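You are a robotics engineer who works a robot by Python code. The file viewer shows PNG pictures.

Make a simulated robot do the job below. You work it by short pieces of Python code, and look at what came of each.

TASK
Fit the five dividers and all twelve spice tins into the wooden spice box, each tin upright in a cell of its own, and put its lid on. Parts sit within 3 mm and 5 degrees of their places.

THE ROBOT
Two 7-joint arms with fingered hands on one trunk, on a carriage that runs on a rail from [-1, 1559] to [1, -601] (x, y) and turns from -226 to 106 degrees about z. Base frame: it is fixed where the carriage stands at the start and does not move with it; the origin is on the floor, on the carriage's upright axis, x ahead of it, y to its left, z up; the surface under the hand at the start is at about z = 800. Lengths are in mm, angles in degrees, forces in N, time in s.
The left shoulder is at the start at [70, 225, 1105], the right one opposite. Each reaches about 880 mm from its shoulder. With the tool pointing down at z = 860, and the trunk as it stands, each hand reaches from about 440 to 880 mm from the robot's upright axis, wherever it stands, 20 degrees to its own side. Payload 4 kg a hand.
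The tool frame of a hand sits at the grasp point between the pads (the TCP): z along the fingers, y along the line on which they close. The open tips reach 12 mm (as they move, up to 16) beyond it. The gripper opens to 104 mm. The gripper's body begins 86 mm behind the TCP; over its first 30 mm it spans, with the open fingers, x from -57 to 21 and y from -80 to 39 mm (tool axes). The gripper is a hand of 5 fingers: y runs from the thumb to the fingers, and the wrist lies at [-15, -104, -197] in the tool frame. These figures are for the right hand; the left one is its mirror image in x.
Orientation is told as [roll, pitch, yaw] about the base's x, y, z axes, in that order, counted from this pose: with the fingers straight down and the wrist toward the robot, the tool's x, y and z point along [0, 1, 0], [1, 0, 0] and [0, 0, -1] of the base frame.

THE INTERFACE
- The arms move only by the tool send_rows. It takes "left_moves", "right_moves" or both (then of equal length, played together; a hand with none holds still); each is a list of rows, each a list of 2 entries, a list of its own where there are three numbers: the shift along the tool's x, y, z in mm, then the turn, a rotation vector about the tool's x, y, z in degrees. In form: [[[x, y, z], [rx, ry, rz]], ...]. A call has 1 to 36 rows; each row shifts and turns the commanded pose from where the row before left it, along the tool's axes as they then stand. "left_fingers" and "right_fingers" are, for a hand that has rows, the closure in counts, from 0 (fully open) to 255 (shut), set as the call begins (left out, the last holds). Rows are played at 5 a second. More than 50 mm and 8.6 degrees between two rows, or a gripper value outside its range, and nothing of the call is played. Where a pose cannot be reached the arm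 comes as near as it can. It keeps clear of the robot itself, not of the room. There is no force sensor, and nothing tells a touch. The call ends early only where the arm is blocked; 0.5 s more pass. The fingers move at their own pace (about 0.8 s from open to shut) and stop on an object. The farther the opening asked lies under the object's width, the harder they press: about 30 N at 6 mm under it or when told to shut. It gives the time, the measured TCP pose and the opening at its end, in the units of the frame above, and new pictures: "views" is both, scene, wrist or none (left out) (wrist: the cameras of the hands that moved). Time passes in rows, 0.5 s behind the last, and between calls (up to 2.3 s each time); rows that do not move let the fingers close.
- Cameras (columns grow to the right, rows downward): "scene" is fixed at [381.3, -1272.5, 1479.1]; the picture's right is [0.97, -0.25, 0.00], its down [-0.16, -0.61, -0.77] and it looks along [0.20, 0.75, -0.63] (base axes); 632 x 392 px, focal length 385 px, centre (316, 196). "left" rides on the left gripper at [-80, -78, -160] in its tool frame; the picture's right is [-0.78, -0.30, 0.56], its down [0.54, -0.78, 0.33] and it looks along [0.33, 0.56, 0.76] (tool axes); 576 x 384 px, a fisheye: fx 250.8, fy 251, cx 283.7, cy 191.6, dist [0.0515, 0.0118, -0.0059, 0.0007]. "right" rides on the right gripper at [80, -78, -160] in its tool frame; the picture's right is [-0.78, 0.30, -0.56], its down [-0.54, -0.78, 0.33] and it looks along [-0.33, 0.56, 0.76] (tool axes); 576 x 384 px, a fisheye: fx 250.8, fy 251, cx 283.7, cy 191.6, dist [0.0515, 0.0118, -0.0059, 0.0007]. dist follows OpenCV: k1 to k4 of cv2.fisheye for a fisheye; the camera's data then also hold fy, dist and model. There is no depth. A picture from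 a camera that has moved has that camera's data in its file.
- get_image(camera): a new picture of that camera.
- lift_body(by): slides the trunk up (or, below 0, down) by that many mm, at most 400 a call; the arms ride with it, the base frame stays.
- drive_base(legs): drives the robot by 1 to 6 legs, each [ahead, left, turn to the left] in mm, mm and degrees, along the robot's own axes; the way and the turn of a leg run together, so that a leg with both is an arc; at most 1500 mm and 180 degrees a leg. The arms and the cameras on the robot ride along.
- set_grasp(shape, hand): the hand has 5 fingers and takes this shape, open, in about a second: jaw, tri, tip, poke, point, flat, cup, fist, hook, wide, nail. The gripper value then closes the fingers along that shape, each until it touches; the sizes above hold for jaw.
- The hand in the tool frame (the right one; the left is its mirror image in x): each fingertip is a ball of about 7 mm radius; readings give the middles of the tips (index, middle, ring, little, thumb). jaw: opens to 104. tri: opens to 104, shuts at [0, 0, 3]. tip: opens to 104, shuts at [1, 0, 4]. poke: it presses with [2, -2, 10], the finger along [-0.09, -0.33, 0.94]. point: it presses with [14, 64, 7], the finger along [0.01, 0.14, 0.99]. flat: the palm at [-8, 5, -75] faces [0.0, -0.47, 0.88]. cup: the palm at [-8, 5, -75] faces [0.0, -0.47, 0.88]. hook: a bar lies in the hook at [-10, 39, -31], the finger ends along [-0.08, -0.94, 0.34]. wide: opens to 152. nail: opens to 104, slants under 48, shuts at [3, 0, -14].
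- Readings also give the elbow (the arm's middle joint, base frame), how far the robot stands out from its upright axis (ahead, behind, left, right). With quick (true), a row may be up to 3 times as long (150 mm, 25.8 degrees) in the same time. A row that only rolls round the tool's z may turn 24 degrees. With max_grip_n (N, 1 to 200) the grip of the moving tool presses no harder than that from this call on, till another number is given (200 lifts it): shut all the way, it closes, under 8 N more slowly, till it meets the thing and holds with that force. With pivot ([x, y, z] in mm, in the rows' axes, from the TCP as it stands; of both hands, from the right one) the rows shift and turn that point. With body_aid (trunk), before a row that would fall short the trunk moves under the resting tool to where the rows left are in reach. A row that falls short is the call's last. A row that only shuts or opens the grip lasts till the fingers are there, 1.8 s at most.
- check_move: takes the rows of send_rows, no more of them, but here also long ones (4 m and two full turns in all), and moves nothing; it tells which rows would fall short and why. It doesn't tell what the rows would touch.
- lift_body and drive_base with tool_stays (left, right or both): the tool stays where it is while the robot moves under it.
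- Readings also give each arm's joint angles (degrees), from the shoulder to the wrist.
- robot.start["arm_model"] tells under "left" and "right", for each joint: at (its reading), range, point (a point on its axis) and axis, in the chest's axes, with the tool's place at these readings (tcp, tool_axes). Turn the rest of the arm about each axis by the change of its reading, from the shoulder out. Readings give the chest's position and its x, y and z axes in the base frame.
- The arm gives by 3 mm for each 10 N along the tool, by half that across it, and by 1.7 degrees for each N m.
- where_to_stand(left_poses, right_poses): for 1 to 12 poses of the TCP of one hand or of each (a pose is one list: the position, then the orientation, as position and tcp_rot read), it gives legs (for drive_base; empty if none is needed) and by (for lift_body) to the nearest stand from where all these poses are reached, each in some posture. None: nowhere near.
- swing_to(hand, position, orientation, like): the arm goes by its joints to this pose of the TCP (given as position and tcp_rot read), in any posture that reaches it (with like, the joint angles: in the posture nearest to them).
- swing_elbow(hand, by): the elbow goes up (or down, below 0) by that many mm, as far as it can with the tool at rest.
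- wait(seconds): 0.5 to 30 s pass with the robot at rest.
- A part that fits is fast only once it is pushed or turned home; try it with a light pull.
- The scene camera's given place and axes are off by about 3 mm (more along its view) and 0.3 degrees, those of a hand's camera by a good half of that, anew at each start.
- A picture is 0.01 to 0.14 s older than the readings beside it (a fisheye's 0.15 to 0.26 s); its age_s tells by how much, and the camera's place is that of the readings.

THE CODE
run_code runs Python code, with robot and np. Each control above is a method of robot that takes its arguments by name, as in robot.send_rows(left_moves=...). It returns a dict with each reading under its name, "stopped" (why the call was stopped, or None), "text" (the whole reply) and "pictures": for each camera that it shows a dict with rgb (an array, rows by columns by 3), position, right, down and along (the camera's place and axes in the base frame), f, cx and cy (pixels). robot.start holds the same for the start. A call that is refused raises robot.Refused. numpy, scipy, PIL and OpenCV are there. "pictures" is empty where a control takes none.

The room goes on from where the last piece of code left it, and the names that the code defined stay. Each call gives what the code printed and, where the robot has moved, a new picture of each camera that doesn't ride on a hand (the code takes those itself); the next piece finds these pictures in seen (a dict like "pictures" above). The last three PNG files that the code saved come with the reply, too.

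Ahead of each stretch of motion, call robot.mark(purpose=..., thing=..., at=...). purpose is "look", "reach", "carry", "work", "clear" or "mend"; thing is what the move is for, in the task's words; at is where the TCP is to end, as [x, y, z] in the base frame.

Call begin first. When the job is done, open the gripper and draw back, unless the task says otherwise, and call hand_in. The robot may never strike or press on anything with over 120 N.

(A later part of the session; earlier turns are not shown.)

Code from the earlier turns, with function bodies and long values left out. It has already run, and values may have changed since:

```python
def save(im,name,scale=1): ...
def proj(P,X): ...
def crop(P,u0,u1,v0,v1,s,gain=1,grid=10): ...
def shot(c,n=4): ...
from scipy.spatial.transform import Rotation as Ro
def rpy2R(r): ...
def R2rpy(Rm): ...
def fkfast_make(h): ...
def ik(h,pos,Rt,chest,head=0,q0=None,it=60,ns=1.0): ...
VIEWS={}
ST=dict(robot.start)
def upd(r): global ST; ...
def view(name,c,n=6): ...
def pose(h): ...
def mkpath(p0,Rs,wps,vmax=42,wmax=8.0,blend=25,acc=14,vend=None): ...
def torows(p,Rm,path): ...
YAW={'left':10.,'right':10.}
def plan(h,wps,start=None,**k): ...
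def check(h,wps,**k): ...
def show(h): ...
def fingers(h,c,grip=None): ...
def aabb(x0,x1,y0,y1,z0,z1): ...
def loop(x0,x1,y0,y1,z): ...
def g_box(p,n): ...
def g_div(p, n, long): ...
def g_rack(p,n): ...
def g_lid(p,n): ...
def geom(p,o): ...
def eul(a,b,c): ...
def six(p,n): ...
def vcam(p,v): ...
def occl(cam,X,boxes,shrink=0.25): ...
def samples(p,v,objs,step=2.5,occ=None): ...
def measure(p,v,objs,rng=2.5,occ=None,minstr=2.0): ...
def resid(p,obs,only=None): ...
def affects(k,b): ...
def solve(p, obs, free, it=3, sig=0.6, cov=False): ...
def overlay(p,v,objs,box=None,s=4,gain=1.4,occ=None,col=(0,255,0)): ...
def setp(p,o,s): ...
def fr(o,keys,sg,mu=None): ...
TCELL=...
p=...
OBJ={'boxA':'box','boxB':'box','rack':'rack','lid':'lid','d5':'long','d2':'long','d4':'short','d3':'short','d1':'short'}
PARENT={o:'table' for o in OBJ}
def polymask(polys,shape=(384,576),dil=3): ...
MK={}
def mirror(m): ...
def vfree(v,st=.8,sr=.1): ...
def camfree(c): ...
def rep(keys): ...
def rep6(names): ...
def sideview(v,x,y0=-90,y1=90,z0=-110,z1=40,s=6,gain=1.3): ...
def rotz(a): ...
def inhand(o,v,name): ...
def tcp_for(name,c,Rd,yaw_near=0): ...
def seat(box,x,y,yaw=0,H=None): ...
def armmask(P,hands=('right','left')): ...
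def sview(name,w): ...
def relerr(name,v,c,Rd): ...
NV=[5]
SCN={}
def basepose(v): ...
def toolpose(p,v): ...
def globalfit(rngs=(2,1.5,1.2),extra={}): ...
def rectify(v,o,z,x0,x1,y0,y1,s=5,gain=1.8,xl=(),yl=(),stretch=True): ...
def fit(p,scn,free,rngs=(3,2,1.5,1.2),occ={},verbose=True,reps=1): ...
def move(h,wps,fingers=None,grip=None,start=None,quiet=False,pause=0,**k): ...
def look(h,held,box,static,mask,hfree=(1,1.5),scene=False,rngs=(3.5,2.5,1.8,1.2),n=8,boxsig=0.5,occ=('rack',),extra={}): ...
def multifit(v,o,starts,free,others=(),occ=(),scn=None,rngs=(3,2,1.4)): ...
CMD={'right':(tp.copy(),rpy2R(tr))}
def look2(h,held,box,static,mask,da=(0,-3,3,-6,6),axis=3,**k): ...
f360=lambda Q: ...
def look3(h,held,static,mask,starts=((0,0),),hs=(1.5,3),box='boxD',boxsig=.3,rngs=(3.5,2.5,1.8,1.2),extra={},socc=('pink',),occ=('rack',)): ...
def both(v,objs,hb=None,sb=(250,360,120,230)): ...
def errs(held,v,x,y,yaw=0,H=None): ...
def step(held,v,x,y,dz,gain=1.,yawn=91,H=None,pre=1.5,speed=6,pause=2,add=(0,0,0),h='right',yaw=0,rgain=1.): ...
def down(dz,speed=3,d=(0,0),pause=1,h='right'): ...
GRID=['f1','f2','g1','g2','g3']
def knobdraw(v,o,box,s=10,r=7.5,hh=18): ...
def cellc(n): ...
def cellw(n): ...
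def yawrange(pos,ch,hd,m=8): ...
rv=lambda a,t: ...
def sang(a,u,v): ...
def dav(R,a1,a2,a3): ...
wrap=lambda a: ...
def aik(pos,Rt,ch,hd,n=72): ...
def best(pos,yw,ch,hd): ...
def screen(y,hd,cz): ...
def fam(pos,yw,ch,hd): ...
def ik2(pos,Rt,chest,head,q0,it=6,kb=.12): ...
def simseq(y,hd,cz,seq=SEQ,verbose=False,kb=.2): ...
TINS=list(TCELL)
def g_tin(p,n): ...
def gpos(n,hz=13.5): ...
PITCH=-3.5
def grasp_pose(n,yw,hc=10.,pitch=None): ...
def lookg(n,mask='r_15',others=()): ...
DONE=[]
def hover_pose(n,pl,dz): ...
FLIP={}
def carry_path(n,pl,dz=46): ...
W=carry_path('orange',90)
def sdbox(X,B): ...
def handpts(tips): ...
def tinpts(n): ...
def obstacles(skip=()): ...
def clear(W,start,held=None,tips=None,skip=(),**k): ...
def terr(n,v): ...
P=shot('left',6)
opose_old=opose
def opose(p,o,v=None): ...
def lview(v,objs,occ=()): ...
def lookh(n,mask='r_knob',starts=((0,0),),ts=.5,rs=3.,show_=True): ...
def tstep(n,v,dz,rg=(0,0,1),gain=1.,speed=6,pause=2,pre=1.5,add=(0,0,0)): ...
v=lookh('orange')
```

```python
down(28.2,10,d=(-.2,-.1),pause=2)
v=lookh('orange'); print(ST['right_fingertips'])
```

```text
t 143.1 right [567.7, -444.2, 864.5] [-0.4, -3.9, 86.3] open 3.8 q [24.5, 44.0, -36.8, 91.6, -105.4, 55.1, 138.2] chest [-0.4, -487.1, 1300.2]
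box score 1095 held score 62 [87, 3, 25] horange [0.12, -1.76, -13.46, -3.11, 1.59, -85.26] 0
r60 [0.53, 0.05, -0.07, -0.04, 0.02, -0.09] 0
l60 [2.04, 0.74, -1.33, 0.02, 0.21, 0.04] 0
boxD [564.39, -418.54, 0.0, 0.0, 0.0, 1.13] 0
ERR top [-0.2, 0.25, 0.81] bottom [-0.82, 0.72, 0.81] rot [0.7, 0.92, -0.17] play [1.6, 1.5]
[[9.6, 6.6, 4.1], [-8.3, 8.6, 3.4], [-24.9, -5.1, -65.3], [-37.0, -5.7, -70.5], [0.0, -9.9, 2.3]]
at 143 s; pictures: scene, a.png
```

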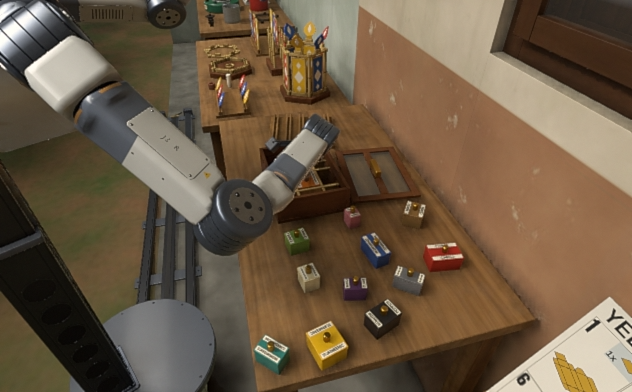

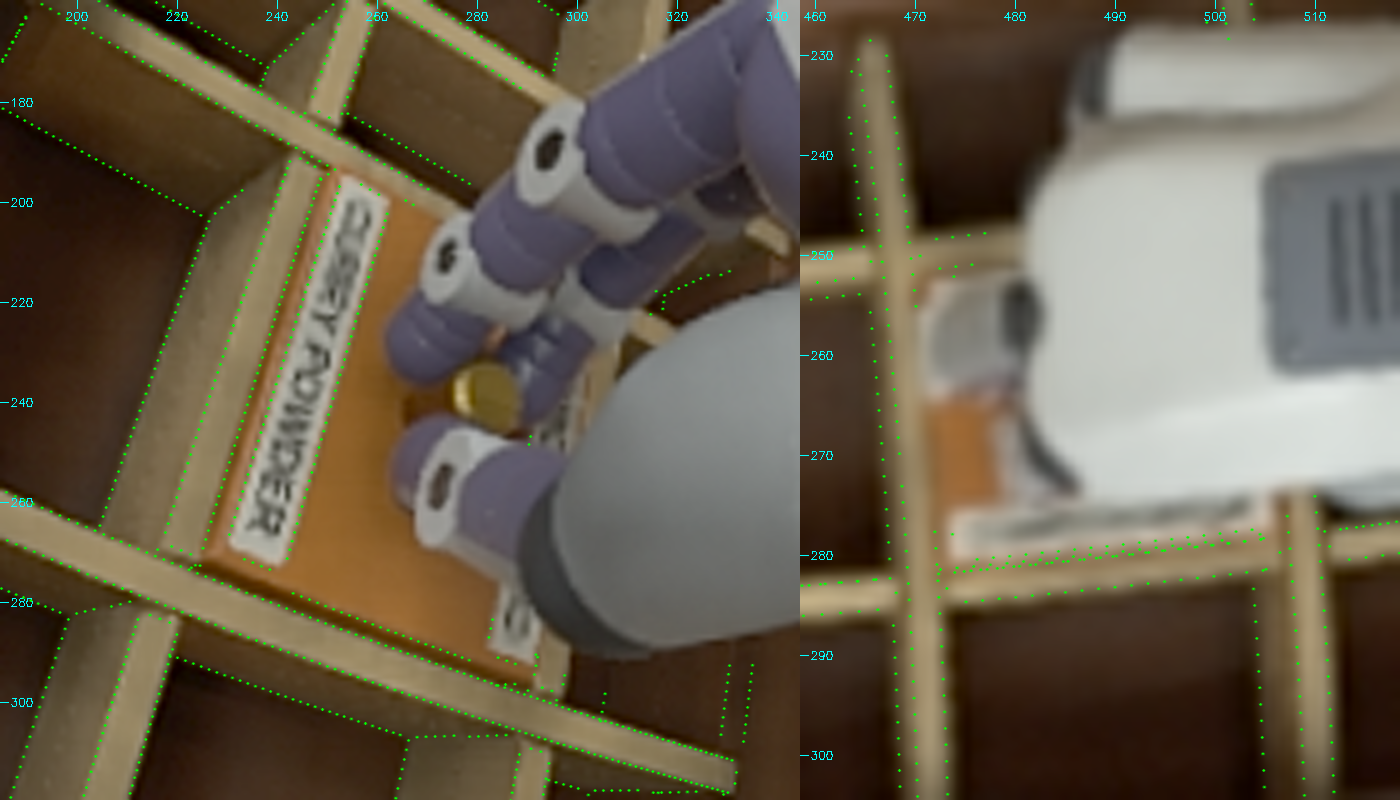

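```python
def setdone(n):
    x,y=cellc(n)[:2]; OBJ['s'+n]=n; PARENT['s'+n]='boxD'; setp(p,'s'+n,[x,y,p['zf']+p['tH'],0,0,0])
    if n not in DONE: DONE.append(n)
def gyaw(n,pl,dsel=None):
    d=(p[n+'.c']-p['boxD.c']+90)%180-90
    if dsel is not None: d+=180*np.round((dsel-d)/180)
    return pl+d
def reach_path(n,gy,hc=10.,up=20,pitch=None):
    g,r=grasp_pose(n,gy,hc,pitch); T,Q=CMD['right']; r0=f360(Q); d=g[:2]-T[:2]; u=d/np.linalg.norm(d)
    return [(np.r_[T[:2],900],r0,22),(np.r_[T[:2]+u*35,922],r0+(r-r0)*.08),(np.r_[g[:2]-u*25,915],r),(g+[0,0,up+14],r,25),(g+[0,0,up],r,12)]
def fullcheck(n,pl,gy,hc=10.):
    W=reach_path(n,gy,hc); g,r=grasp_pose(n,gy,hc); c=cellw(n)+[0,0,13.5]; rp=[0,PITCH,pl]
    W2=W[1:3]+[(g,r),(np.r_[g[:2],948],r),(np.r_[c[:2],950],rp),(c,rp)]
    check('right',W2,start=CMD['right'],blend=0,vmax=48,wmax=8.4,acc=200)
CMD['right']=toolpose(p,v)
setdone('orange'); print(np.array(geom(p,'sorange')[1]),opose(p,'sorange')[0],cellw('orange'))
n='purple'; pl=95; gy=gyaw(n,pl); W=reach_path(n,gy); fullcheck(n,pl,gy); clear(W,CMD['right'],tips=[[8.2,20,4.2],[-8.5,20.1,3.4],[0,0,0],[0,0,0],[-.3,-21.8,3.5]],blend=15)
```

```text
[[-29.3 -35.3 -38.7  29.3  35.3   0. ]
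 [ -6.6  -6.6   0.    6.6   6.6  17. ]] [ 570.6 -443.4  900.1] [ 570.6 -443.4  850.3]
22 rows: every row is in reach
right fingertips at the last pose, as now bent (base frame): [[497.0, -379.0, 859.0], [515.0, -376.0, 861.0], [533.0, -393.0, 928.0], [545.0, -393.0, 933.0], [508.0, -395.0, 859.0]]
hand {'g3': np.float64(12.7), 'sorange': np.float64(-23.8), 'purple': np.float64(11.3)} tin {}
at 143 s; pictures: scene
```

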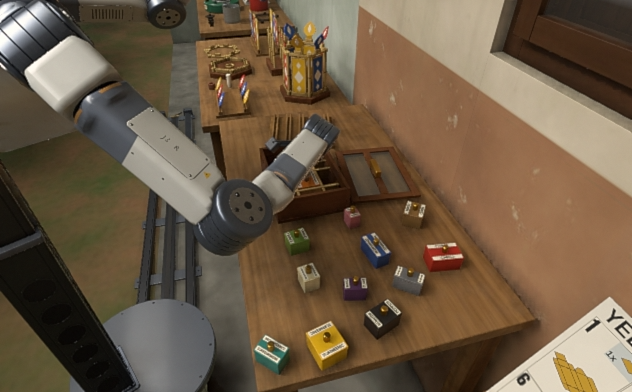

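```python
def setdone(n):
    x,y=cellc(n)[:2]; OBJ['s'+n]=n; PARENT['s'+n]='boxD'; setp(p,'s'+n,[x,y,0,0,0,0])
    if n not in DONE: DONE.append(n)
setdone('orange'); print(opose(p,'sorange')[0])
OPEN27=[[8.2,20,4.2],[-8.5,20.1,3.4],[0,0,0],[0,0,0],[-.3,-21.8,3.5]]
clear(W,CMD['right'],tips=OPEN27,blend=15)
def lookp(n,mask='r_25',show_=True):
    NV[0]+=1; v='r%d'%NV[0]; P=view(v,'right',8); P['mask']=MK[mask]; s='s%d'%NV[0]; sview(s,v)
    st=[o for o in TINS if o!=n and o not in DONE]
    scn={v:[n,'boxD','lid']+st}; fit(p,scn,vfree(v,1.5,.15),rngs=(3.5,2.5,1.5),reps=2,verbose=False)
    scn[s]=[n]; fit(p,scn,{**vfree(v,1.5,.15),**fr(n,'xy',1.),n+'.c':(None,1.5)},rngs=(2,1.3),reps=2,verbose=False); SCN[v]=scn; rep6([v,n]); print('score %.0f'%fit.score)
    if show_: save(overlay(p,v,[n,'boxD']+st,(190,350,160,320),5,1.3),'a.png')
    return v
def release(n,count=200):
    robot.mark(purpose='clear',thing=n+' spice tin',at=(CMD['right'][0]+[0,0,36]).round(1).tolist())
    fingers('right',count); setdone(n)
def reach(n,gy,hc=10.,count=190,pitch=None):
    W=reach_path(n,gy,hc,pitch=pitch); robot.mark(purpose='reach',thing=n+' spice tin',at=grasp_pose(n,gy,hc,pitch)[0].round(1).tolist())
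    move('right',W,start=CMD['right'],blend=15,pause=2,fingers=count); CMD['right']=(W[-1][0],rpy2R(W[-1][1]))
release('orange',195); reach(n,gy,count=195); v=lookp(n)
P=shot('left',6); save(crop(P,400,576,190,340,4,1.4),'b.png')
```

```text
[ 570.6 -443.4  850.3]
hand {'g3': np.float64(12.7), 'sorange': np.float64(3.8), 'purple': np.float64(11.3)} tin {}
t 144.4 right [567.5, -443.7, 864.9] [-0.4, -3.8, 86.1] open 28.9 q [24.5, 44.0, -36.9, 91.7, -105.5, 55.2, 138.4] chest [-0.4, -486.8, 1300.1]
[[8.8, 18.3, 4.0], [-8.7, 19.8, 4.3], [-25.6, -6.7, -58.1], [-35.8, -8.2, -63.0], [-0.3, -22.7, 1.4]]
t 147.8 right [586.9, -804.7, 869.0] [0.1, -3.5, 82.1] open 25.6 q [-16.5, 73.6, -4.8, 73.3, -54.3, 59.9, 85.9] chest [-0.2, -487.2, 1298.2]
r61 [0.23, -0.61, 0.83, 0.01, -0.12, -0.15] 0
purple [587.03, -803.24, 0.0, 0.0, 0.0, -13.47] 0
score 591
at 148 s; pictures: scene, a.png, b.png
```

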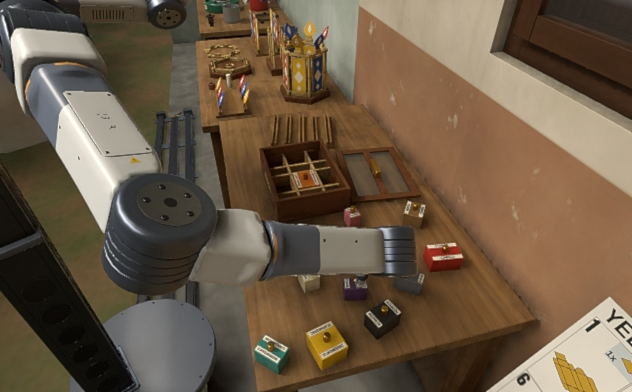

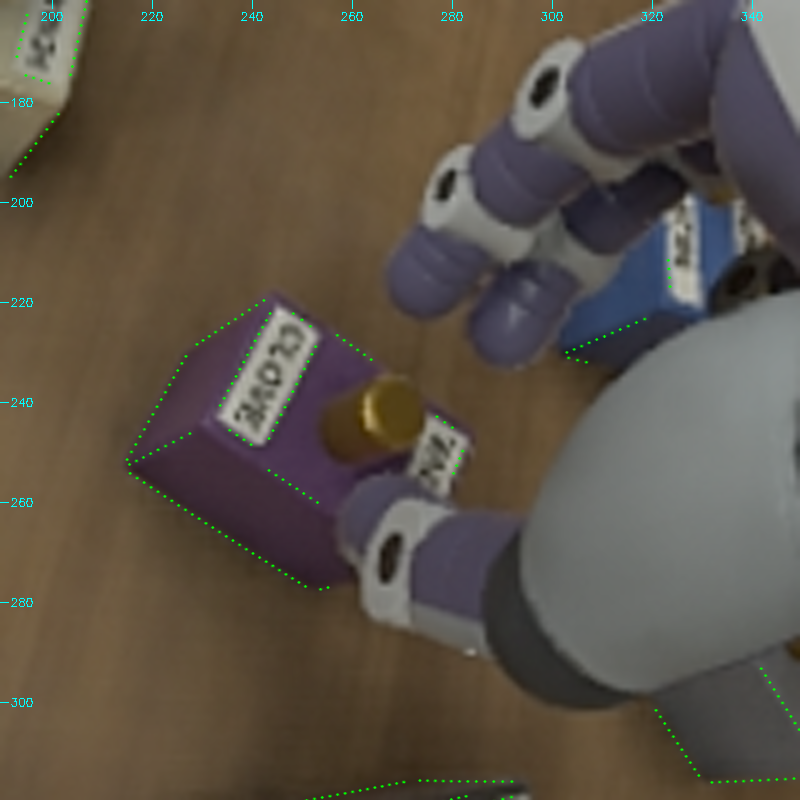

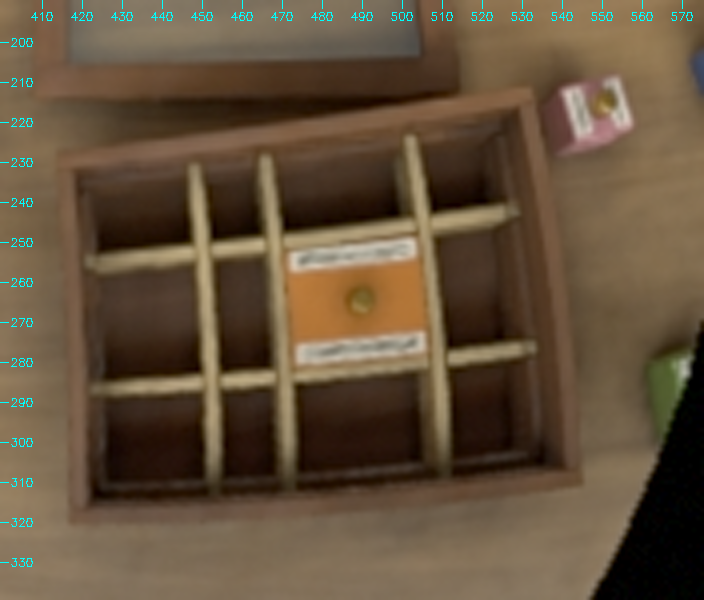

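```python
def take(n,v,gy,hc=10.,grip=10,pitch=None):
    g,r=grasp_pose(n,gy,hc,pitch); T,Q=toolpose(p,v); r0=f360(Q); YAW['right']=r0[2]
    r=np.where(np.abs(r-r0)<.5,r0,r)
    move('right',[(g,r,10)],start=(T,Q),blend=0,quiet=True); CMD['right']=(g,rpy2R(r))
    upd(robot.send_rows(right_moves=[[[0,0,0],[0,0,0]]]*3,right_fingers=255,max_grip_n=grip,views='none')); show('right'); print(ST['right_fingertips'])
    v=lookg(n,'r_knob'); return v
gy=gyaw(n,pl); v=take(n,v,gy)
save(overlay(p,v,[n,'boxD'],(200,340,170,320),5,1.3),'a.png')
W=carry_path(n,pl,43); clear(W,CMD['right'],n,blend=18); check('right',W,start=CMD['right'],blend=18);
```

```text
t 150.5 right [586.0, -802.8, 853.0] [0.0, -3.5, 80.4] open 5.0 q [-14.7, 71.5, -6.7, 72.1, -55.6, 58.4, 86.2] chest [-0.2, -487.2, 1298.2]
[[8.4, 5.6, 3.9], [-7.4, 8.9, 4.0], [-24.9, -7.5, -60.5], [-35.1, -8.0, -66.6], [1.4, -12.5, 2.2]]
r62 [0.15, -0.98, -0.71, -0.09, -0.04, -0.13] 0
purple [588.19, -802.63, 0.0, 0.01, 0.08, -15.02] 0
hpurple [0.82, -1.48, -13.25, -3.4, -0.21, -95.29] 0
hand {} tin {'sorange': np.float64(14.2), 'boxD': np.float64(7.4), 'f1': np.float64(6.8), 'g2': np.float64(7.0), 'g1': np.float64(6.9)}
17 rows: every row is in reach
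right fingertips at the last pose, as now bent (base frame): [[496.0, -383.0, 905.0], [513.0, -377.0, 905.0], [532.0, -395.0, 969.0], [542.0, -395.0, 975.0], [506.0, -399.0, 906.0]]
at 151 s; pictures: scene, a.png
```

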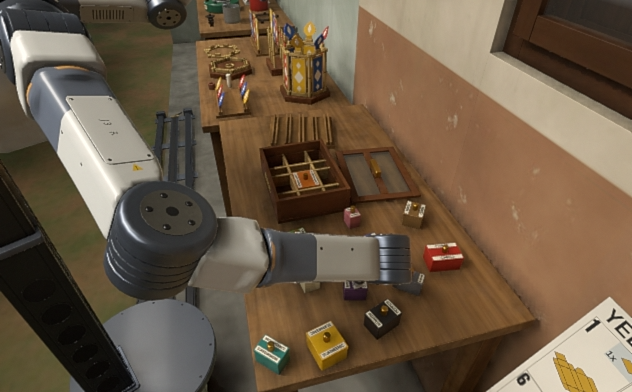

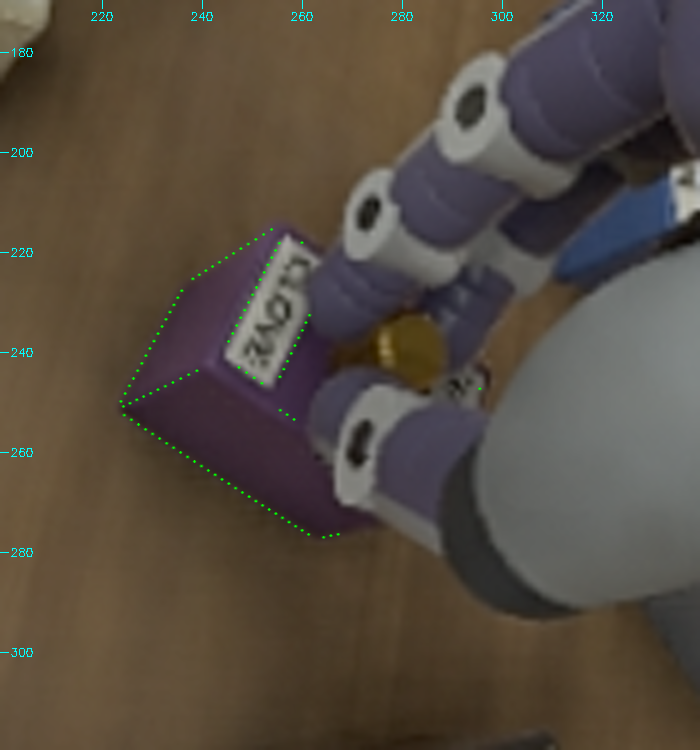

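```python
KN=np.array([-1.4,1.1,3.3])
ST6=((0,0),(5,3),(5,-3),(3,3),(3,-3),(4,3),(4,-3))
def carry(n,pl,dz=43,W=None):
    W=W or carry_path(n,pl,dz); robot.mark(purpose='carry',thing=n+' spice tin',at=hover_pose(n,pl,0)[0].round(1).tolist())
    move('right',W,start=CMD['right'],blend=18,pause=2); CMD['right']=(W[-1][0],rpy2R(W[-1][1])); print(ST['right_fingertips'])
    return lookh(n,starts=ST6)
v=carry(n,pl)
```

```text
t 154.9 right [506.1, -388.3, 906.5] [0.0, -3.7, 96.6] open 4.6 q [26.4, 38.1, -36.8, 100.8, -110.2, 65.7, 142.1] chest [-0.0, -487.7, 1301.6]
[[9.1, 4.3, 2.6], [-9.1, 7.6, 4.0], [-24.4, -4.5, -64.8], [-37.2, -5.7, -70.9], [0.3, -11.3, 1.9]]
box score 677 held score 36 [63] hpurple [0.48, -1.82, -13.26, -3.8, 1.74, -93.59] 0
r63 [0.62, 0.29, -0.51, -0.01, -0.07, -0.05] 0
l63 [1.62, 0.01, -1.03, 0.1, 0.19, 0.05] 0
boxD [564.39, -418.54, 0.0, 0.0, 0.0, 1.13] 0
ERR top [0.93, -0.94, 42.79] bottom [-0.38, -1.12, 42.81] rot [-0.21, 1.93, 1.93] play [1.9, 1.8]
at 155 s; pictures: scene, a.png
```

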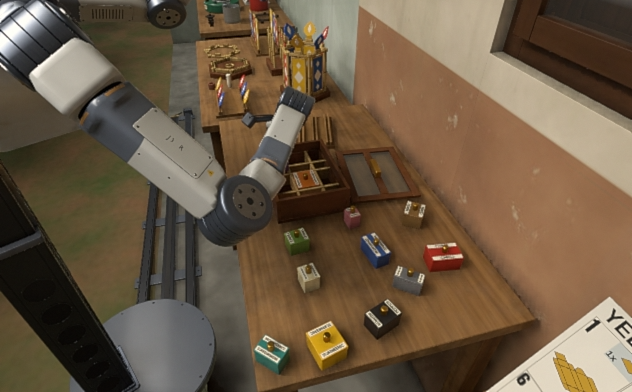

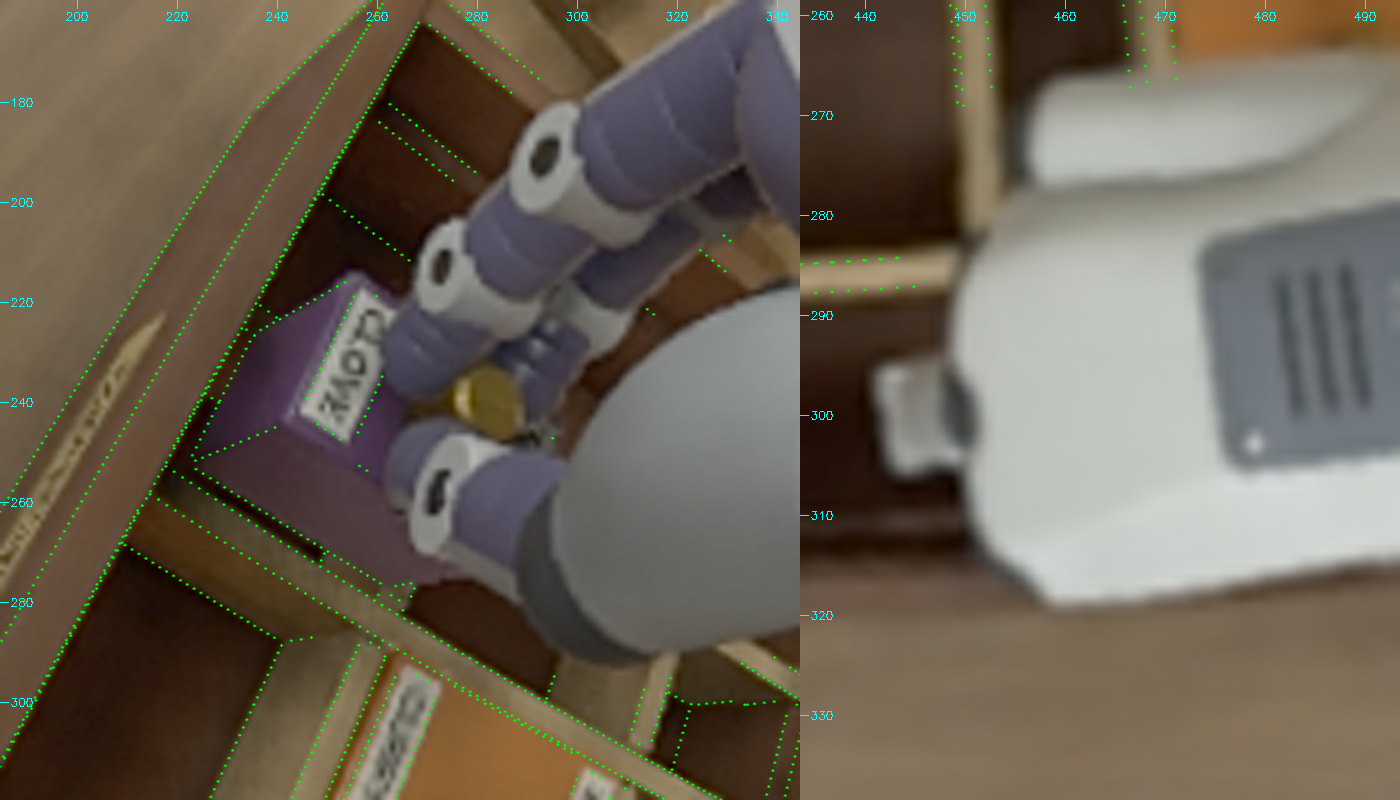

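```python
bx=(210,300,205,290)
A=np.concatenate([crop(VIEWS['r62'],*bx,7,2.0),crop(VIEWS[v],*bx,7,2.4)],1)
B=np.concatenate([overlay(p,'r62',['purple'],bx,7,2.0),overlay(p,v,['hpurple'],bx,7,2.4)],1)
save(np.concatenate([A,B],0),'a.png')
```

```text
at 155 s; pictures: a.png
```

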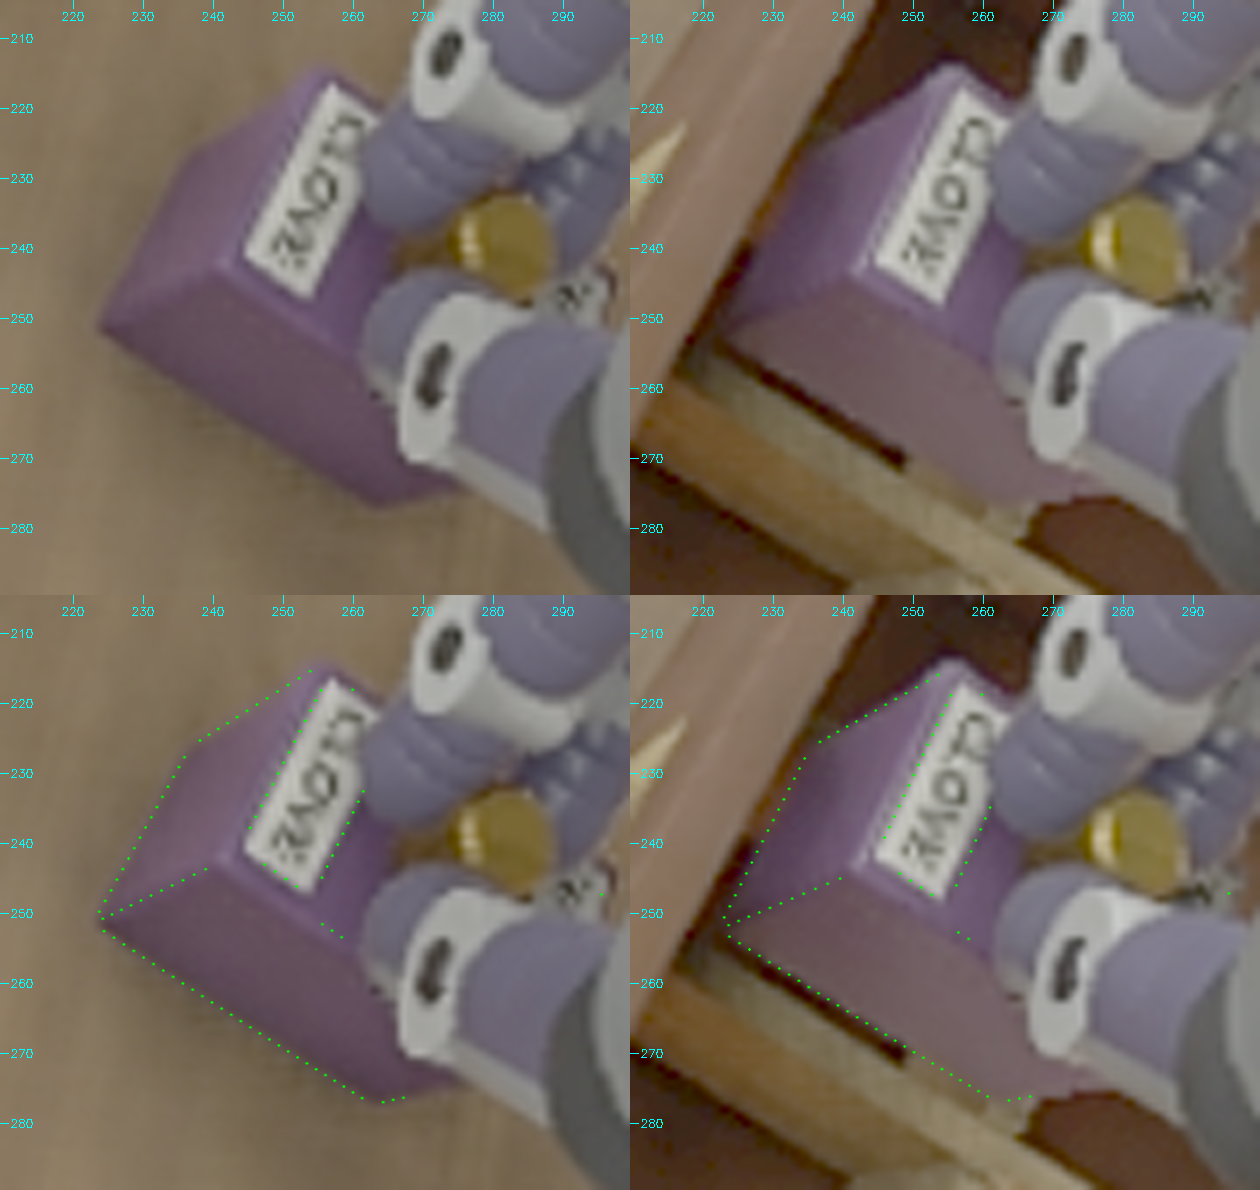

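```python
tstep(n,v,29,rg=(.6,.6,1),pre=3.5,speed=5)
v=lookh(n)
```

```text
t 156.8 right [504.4, -387.6, 894.3] [-1.2, -3.7, 94.7] open 4.5 q [24.4, 37.9, -37.1, 101.4, -113.6, 62.9, 143.7] chest [0.1, -487.7, 1301.6]
box score 631 held score 29 [47] hpurple [0.08, -1.67, -13.33, -2.47, 0.78, -93.22] 0
r64 [0.33, 0.55, -1.1, 0.06, -0.05, -0.03] 0
l64 [1.4, 0.35, -0.92, 0.05, 0.18, 0.05] 0
boxD [564.4, -418.55, 0.0, 0.0, 0.0, 1.14] 0
ERR top [-0.67, -0.11, 30.09] bottom [-0.5, 0.79, 30.1] rot [1.32, -0.26, 0.25] play [1.9, 1.8]
at 157 s; pictures: scene, a.png
```

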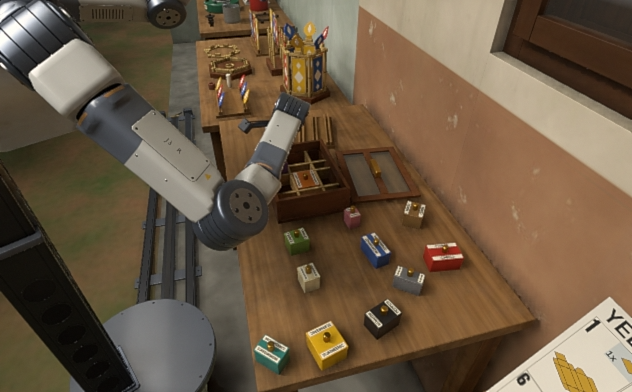

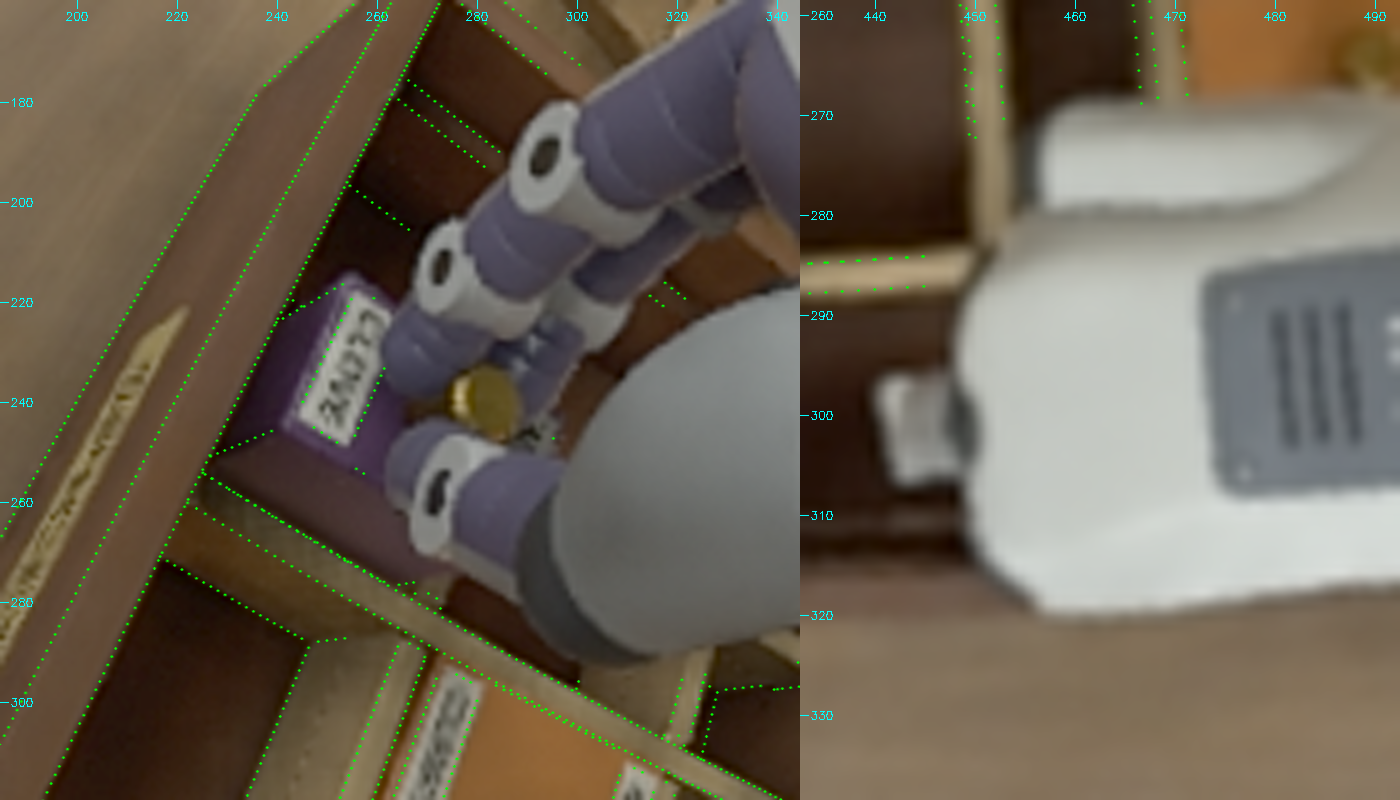

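```python
down(29.8,10,d=(.4,-.2),pause=2)
v=lookh(n,rs=1.)
CMDk=CMD['right']; CMD['right']=toolpose(p,v)
n2='blue'; pl2=97; gy=gyaw(n2,pl2); W=reach_path(n2,gy); fullcheck(n2,pl2,gy); clear(W,CMD['right'],tips=OPEN27,blend=15,skip=[n])
```

```text
t 158.2 right [505.6, -386.4, 864.9] [-1.2, -3.7, 94.7] open 4.5 q [22.9, 36.5, -37.9, 97.6, -114.1, 60.1, 140.3] chest [0.1, -487.7, 1301.6]
box score 565 held score 8 [11] hpurple [0.07, -1.06, -13.38, -2.52, 0.59, -93.32] 0
r65 [-0.27, 0.28, -0.61, 0.07, 0.05, -0.09] 0
l65 [1.61, 0.59, -1.21, 0.03, 0.2, 0.06] 0
boxD [564.41, -418.55, 0.0, 0.0, 0.0, 1.15] 0
ERR top [-0.71, 0.8, 0.7] bottom [-0.46, 1.67, 0.72] rot [1.29, -0.37, 0.12] play [1.9, 1.8]
19 rows: every row is in reach
right fingertips at the last pose, as now bent (base frame): [[617.0, -439.0, 861.0], [633.0, -433.0, 861.0], [652.0, -447.0, 929.0], [664.0, -448.0, 935.0], [628.0, -453.0, 860.0]]
hand {'boxD': np.float64(11.4), 'g1': np.float64(8.1), 'g2': np.float64(6.0), 'blue': np.float64(11.1)} tin {}
at 158 s; pictures: scene, a.png
```

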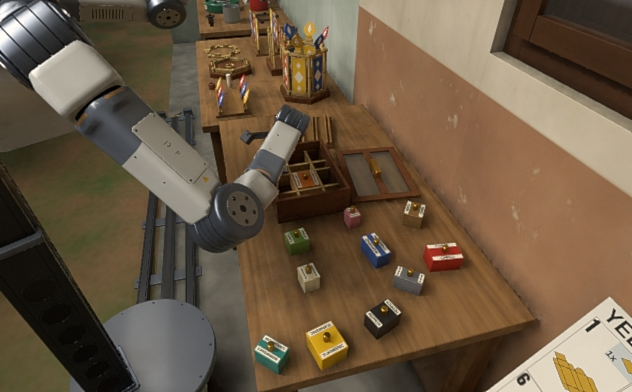

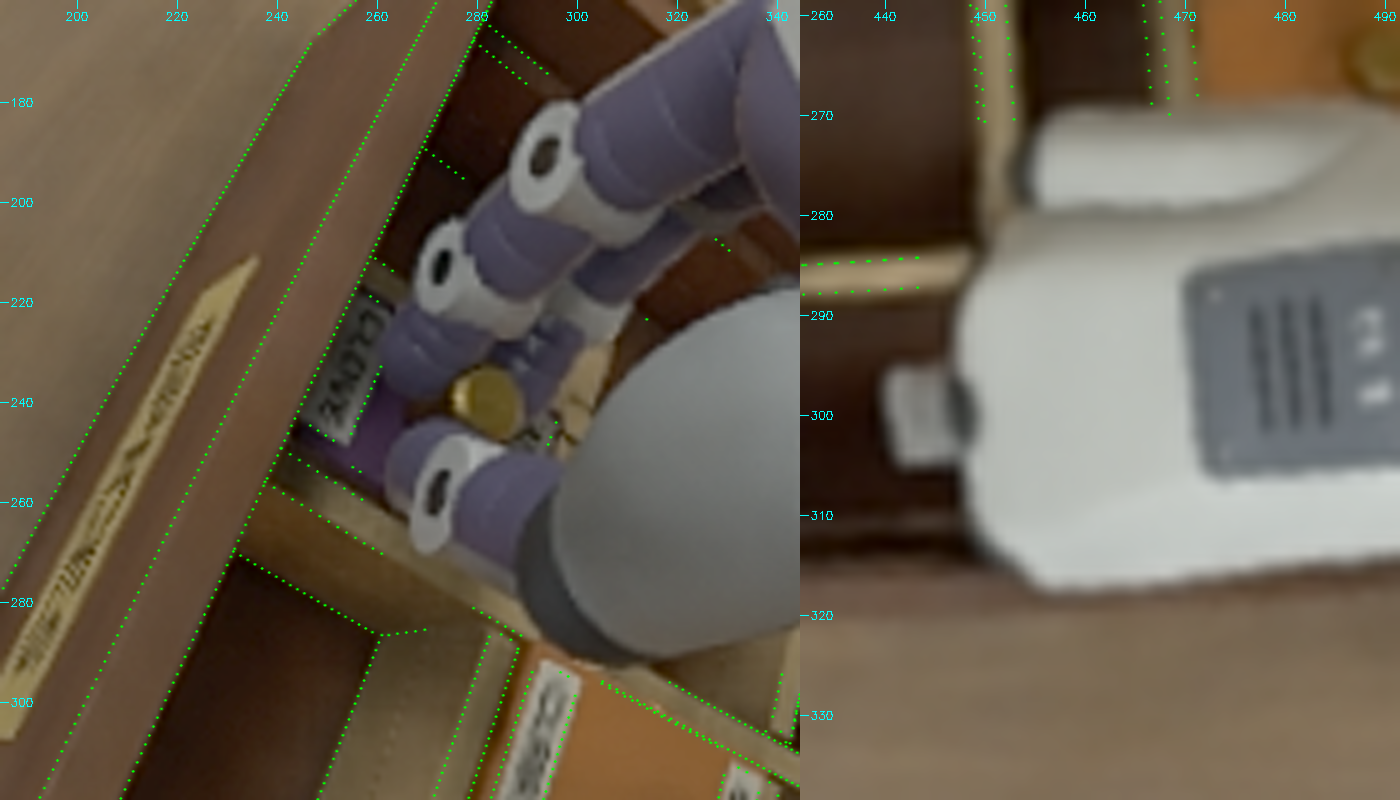

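```python
release(n,195); n,pl=n2,pl2; o0=six(p,n); reach(n,gy,count=195); v=lookp(n,show_=False)
T,Q=toolpose(p,v); g,r=grasp_pose(n,gy); print('off',(g-T).round(1))
A=overlay(p,v,[n,'boxD'],(200,340,170,320),4,1.3)
ok=np.abs(six(p,n)-o0).max()<2.5 and np.abs(g-T)[:2].max()<4 and fit.score>200
if ok:
    gy=gyaw(n,pl); v=take(n,v,gy,grip=8); A=np.concatenate([A,overlay(p,v,[n,'boxD'],(200,340,170,320),4,1.3)],1)
    W=carry_path(n,pl,43); clear(W,CMD['right'],n,blend=18); check('right',W,start=CMD['right'],blend=18)
save(A,'a.png'); P=shot('left',6); save(crop(P,400,576,190,340,3,1.4),'b.png')
```

```text
t 159.5 right [505.3, -386.3, 864.8] [-1.2, -3.7, 94.7] open 27.0 q [22.9, 36.5, -38.0, 97.6, -114.1, 60.1, 140.3] chest [-0.0, -487.7, 1301.6]
[[8.7, 20.3, 4.5], [-9.1, 20.4, 4.1], [-24.7, -5.7, -56.8], [-35.7, -8.7, -63.2], [0.2, -20.5, 3.2]]
t 163.1 right [667.2, -714.3, 873.8] [0.1, -3.3, 106.1] open 27.1 q [34.4, 52.6, -26.0, 47.0, -82.2, 88.8, 75.4] chest [0.9, -486.5, 1300.6]
r66 [0.35, -0.76, 0.1, -0.02, -0.12, -0.16] 0
blue [668.6, -712.02, 0.0, 0.0, 0.0, 9.75] 0
score 696
off [ -0.2   1.6 -21.6]
t 165.9 right [667.4, -713.3, 851.5] [0.1, -3.2, 106.1] open 5.2 q [35.3, 50.4, -27.1, 42.6, -83.2, 87.7, 72.4] chest [0.4, -486.5, 1300.6]
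[[7.7, 8.7, 3.6], [-9.0, 9.0, 4.5], [-25.6, -7.6, -59.9], [-36.2, -7.8, -65.8], [-0.2, -11.2, 3.6]]
r67 [0.58, -0.42, 0.62, -0.06, -0.1, -0.18] 0
blue [668.65, -712.04, 0.0, 0.03, 0.45, 9.81] 0
hblue [0.53, -0.86, -13.23, -3.05, 0.1, -96.08] 0
hand {} tin {'g3': np.float64(6.9), 'sorange': np.float64(10.7), 'f2': np.float64(7.2), 'boxD': np.float64(7.4), 'g2': np.float64(7.0)}
13 rows: every row is in reach
right fingertips at the last pose, as now bent (base frame): [[616.0, -434.0, 903.0], [633.0, -432.0, 903.0], [651.0, -450.0, 967.0], [662.0, -450.0, 973.0], [627.0, -453.0, 903.0]]
at 166 s; pictures: scene, a.png, b.png
```

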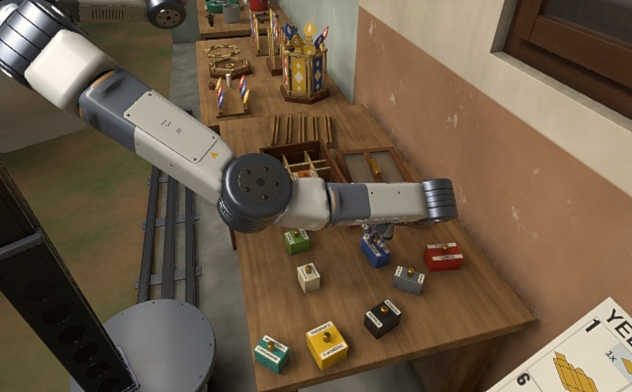

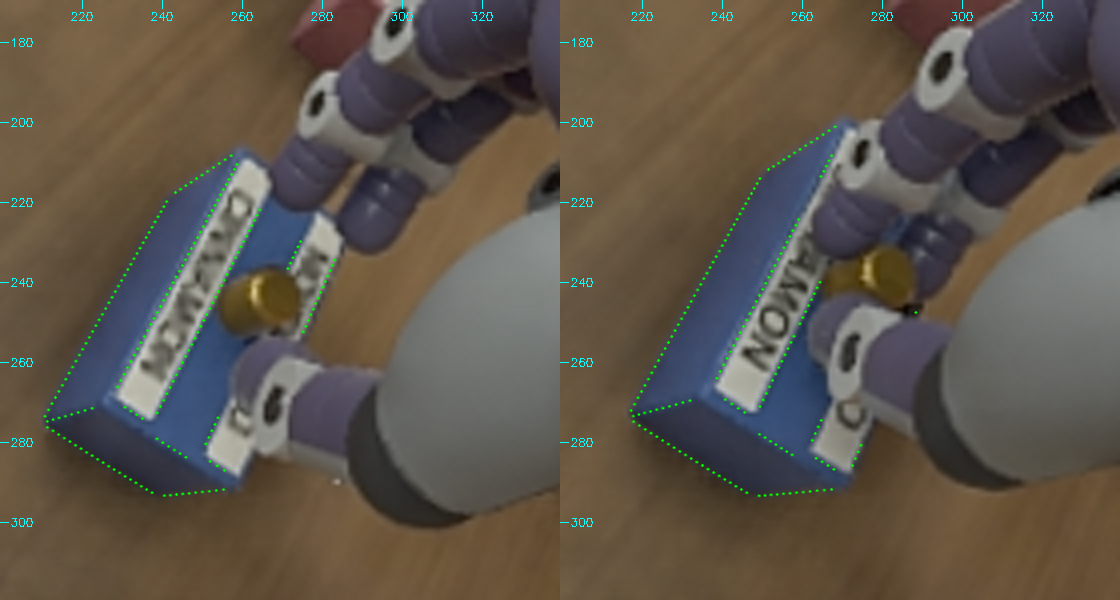

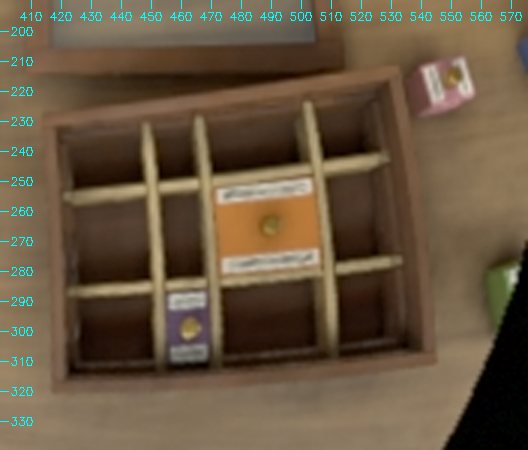

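```python
v=carry(n,pl)
def seatclear(n,v,tipsl=(None,)):
    tp,tr=hover_pose(n,f360(toolpose(p,v)[1])[2],0)
    for t in tipsl: clear([(tp,tr,10)],(tp+[0,0,30],rpy2R(tr)),tips=t,skip=[n],blend=0)
seatclear(n,v,(None,OPEN27))
```

```text
t 169.1 right [624.3, -443.6, 907.6] [-0.5, -3.0, 97.2] open 6.4 q [36.3, 38.6, -34.0, 77.4, -98.1, 70.8, 121.1] chest [1.0, -486.4, 1301.0]
[[8.6, 8.3, 3.8], [-9.0, 9.0, 4.5], [-24.9, -4.2, -65.4], [-37.4, -5.0, -70.9], [-0.1, -11.2, 0.9]]
box score 1491 held score 95 [105, 13, 19] hblue [0.72, -1.05, -13.09, -4.55, 1.38, -97.85] 0
r68 [0.94, 0.88, -1.24, -0.03, 0.05, -0.01] 0
l68 [2.08, 0.43, -0.83, 0.06, 0.26, 0.04] 0
boxD [564.44, -418.56, 0.0, 0.0, 0.0, 1.15] 0
ERR top [-0.44, 1.47, 43.07] bottom [-1.43, 0.45, 43.09] rot [-1.56, 1.42, -1.76] play [2.0, 1.5]
hand {'boxD': np.float64(10.7), 'f2': np.float64(7.8), 'sorange': np.float64(11.7)} tin {}
hand {'boxD': np.float64(12.9), 'f2': np.float64(7.6), 'g2': np.float64(13.9), 'g3': np.float64(10.0), 'sorange': np.float64(11.0)} tin {}
at 169 s; pictures: scene, a.png
```

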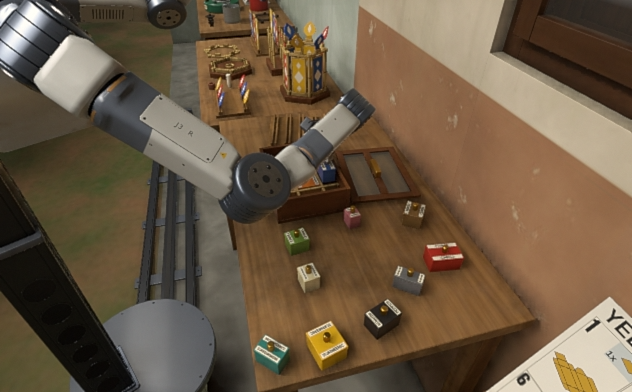

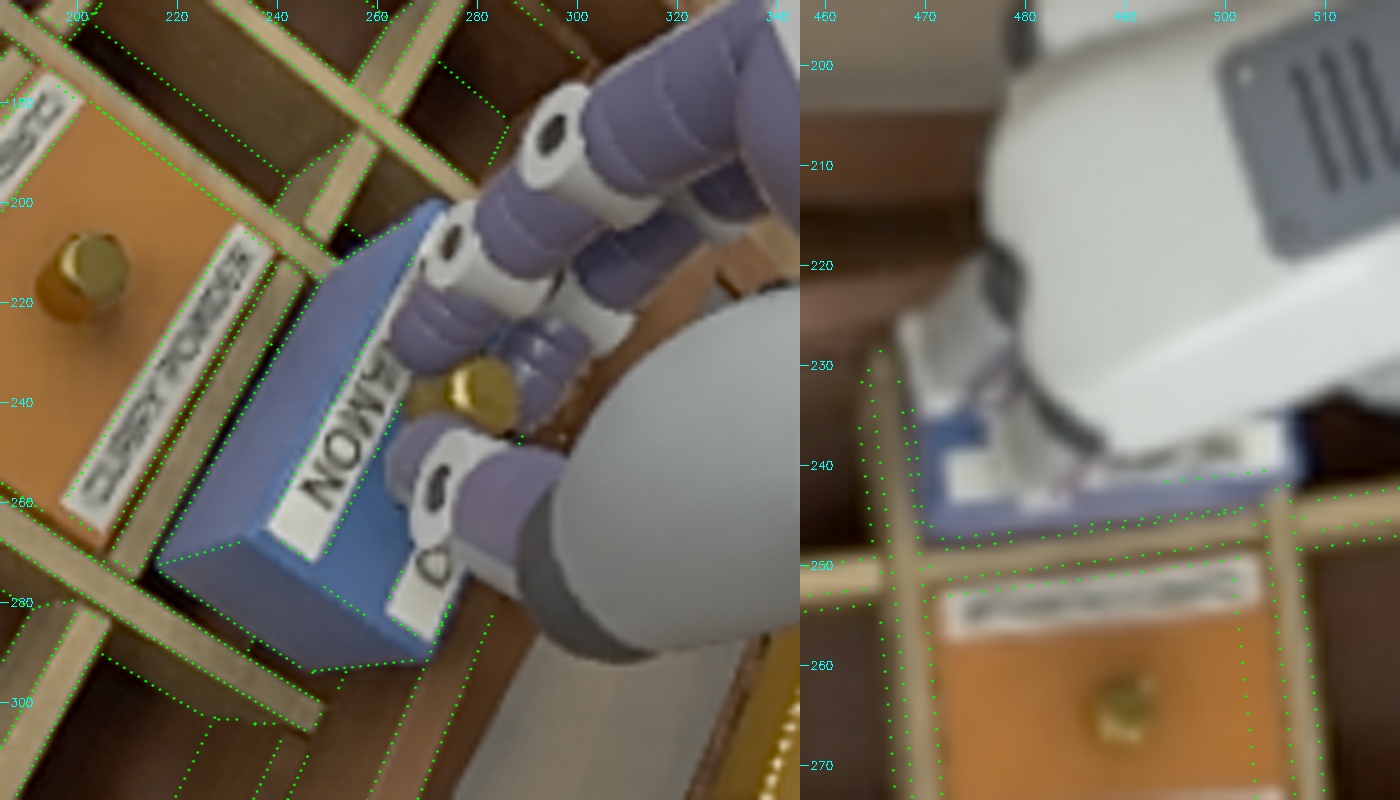

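```python
def margin(n,v):
    x,y=cellc(n)[:2]; a,A=opose(p,'h'+n,v); Tb,Qb=opose(p,'boxD'); c,r=TCELL[n]; ha,hb=p['tr%d'%r]/2,p['tc%d'%c]/2; cl=np.array(cellc(n)[2:])/2
    X=((np.array([[s*ha,t*hb,-p['tH']] for s in(1,-1) for t in(1,-1)])@A.T+a-Tb)@Qb)[:,:2]-[x,y]
    m=np.array([ha,hb])+cl-np.abs(X).max(0); print('margin',m.round(2)); return m
tstep(n,v,38.5,rg=(.8,.8,1),pre=None,speed=3); v=lookh(n)
if margin(n,v).min()>0.1:
    tstep(n,v,29,rg=(0,0,0),gain=.8,pre=1); v=lookh(n,rs=1.5)
```

```text
t 170.8 right [626.6, -444.0, 902.7] [-1.5, -4.2, 99.1] open 6.4 q [35.5, 38.7, -33.4, 76.8, -96.7, 70.2, 117.3] chest [0.9, -486.5, 1301.0]
box score 1447 held score 90 [105, 12, 21] hblue [0.67, -1.09, -13.13, -4.41, 1.59, -98.0] 0
r69 [-0.51, -0.5, -0.55, -0.01, -0.05, -0.09] 0
l69 [2.21, 0.33, -0.96, 0.06, 0.26, 0.03] 0
boxD [564.48, -418.56, 0.0, 0.0, 0.0, 1.16] 0
ERR top [0.21, -0.32, 38.73] bottom [-0.22, -0.33, 38.73] rot [-0.01, 0.64, -0.18] play [2.0, 1.5]
margin [1.7 1.1]
t 171.7 right [625.9, -444.6, 892.3] [-1.5, -4.2, 99.1] open 6.6 q [35.2, 38.1, -33.7, 75.4, -96.8, 69.5, 116.1] chest [0.9, -486.4, 1301.0]
box score 1419 held score 69 [91, 7, 18] hblue [0.44, -1.09, -13.02, -4.35, 2.62, -97.56] 0
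r70 [0.48, 0.54, -0.09, -0.02, 0.01, -0.12] 0
l70 [2.13, 0.19, -1.0, 0.06, 0.25, 0.02] 0
boxD [564.5, -418.57, 0.0, 0.0, 0.0, 1.16] 0
ERR top [0.95, 0.08, 28.82] bottom [-0.19, 0.1, 28.84] rot [0.03, 1.68, 0.37] play [2.0, 1.5]
at 172 s; pictures: scene, a.png
```

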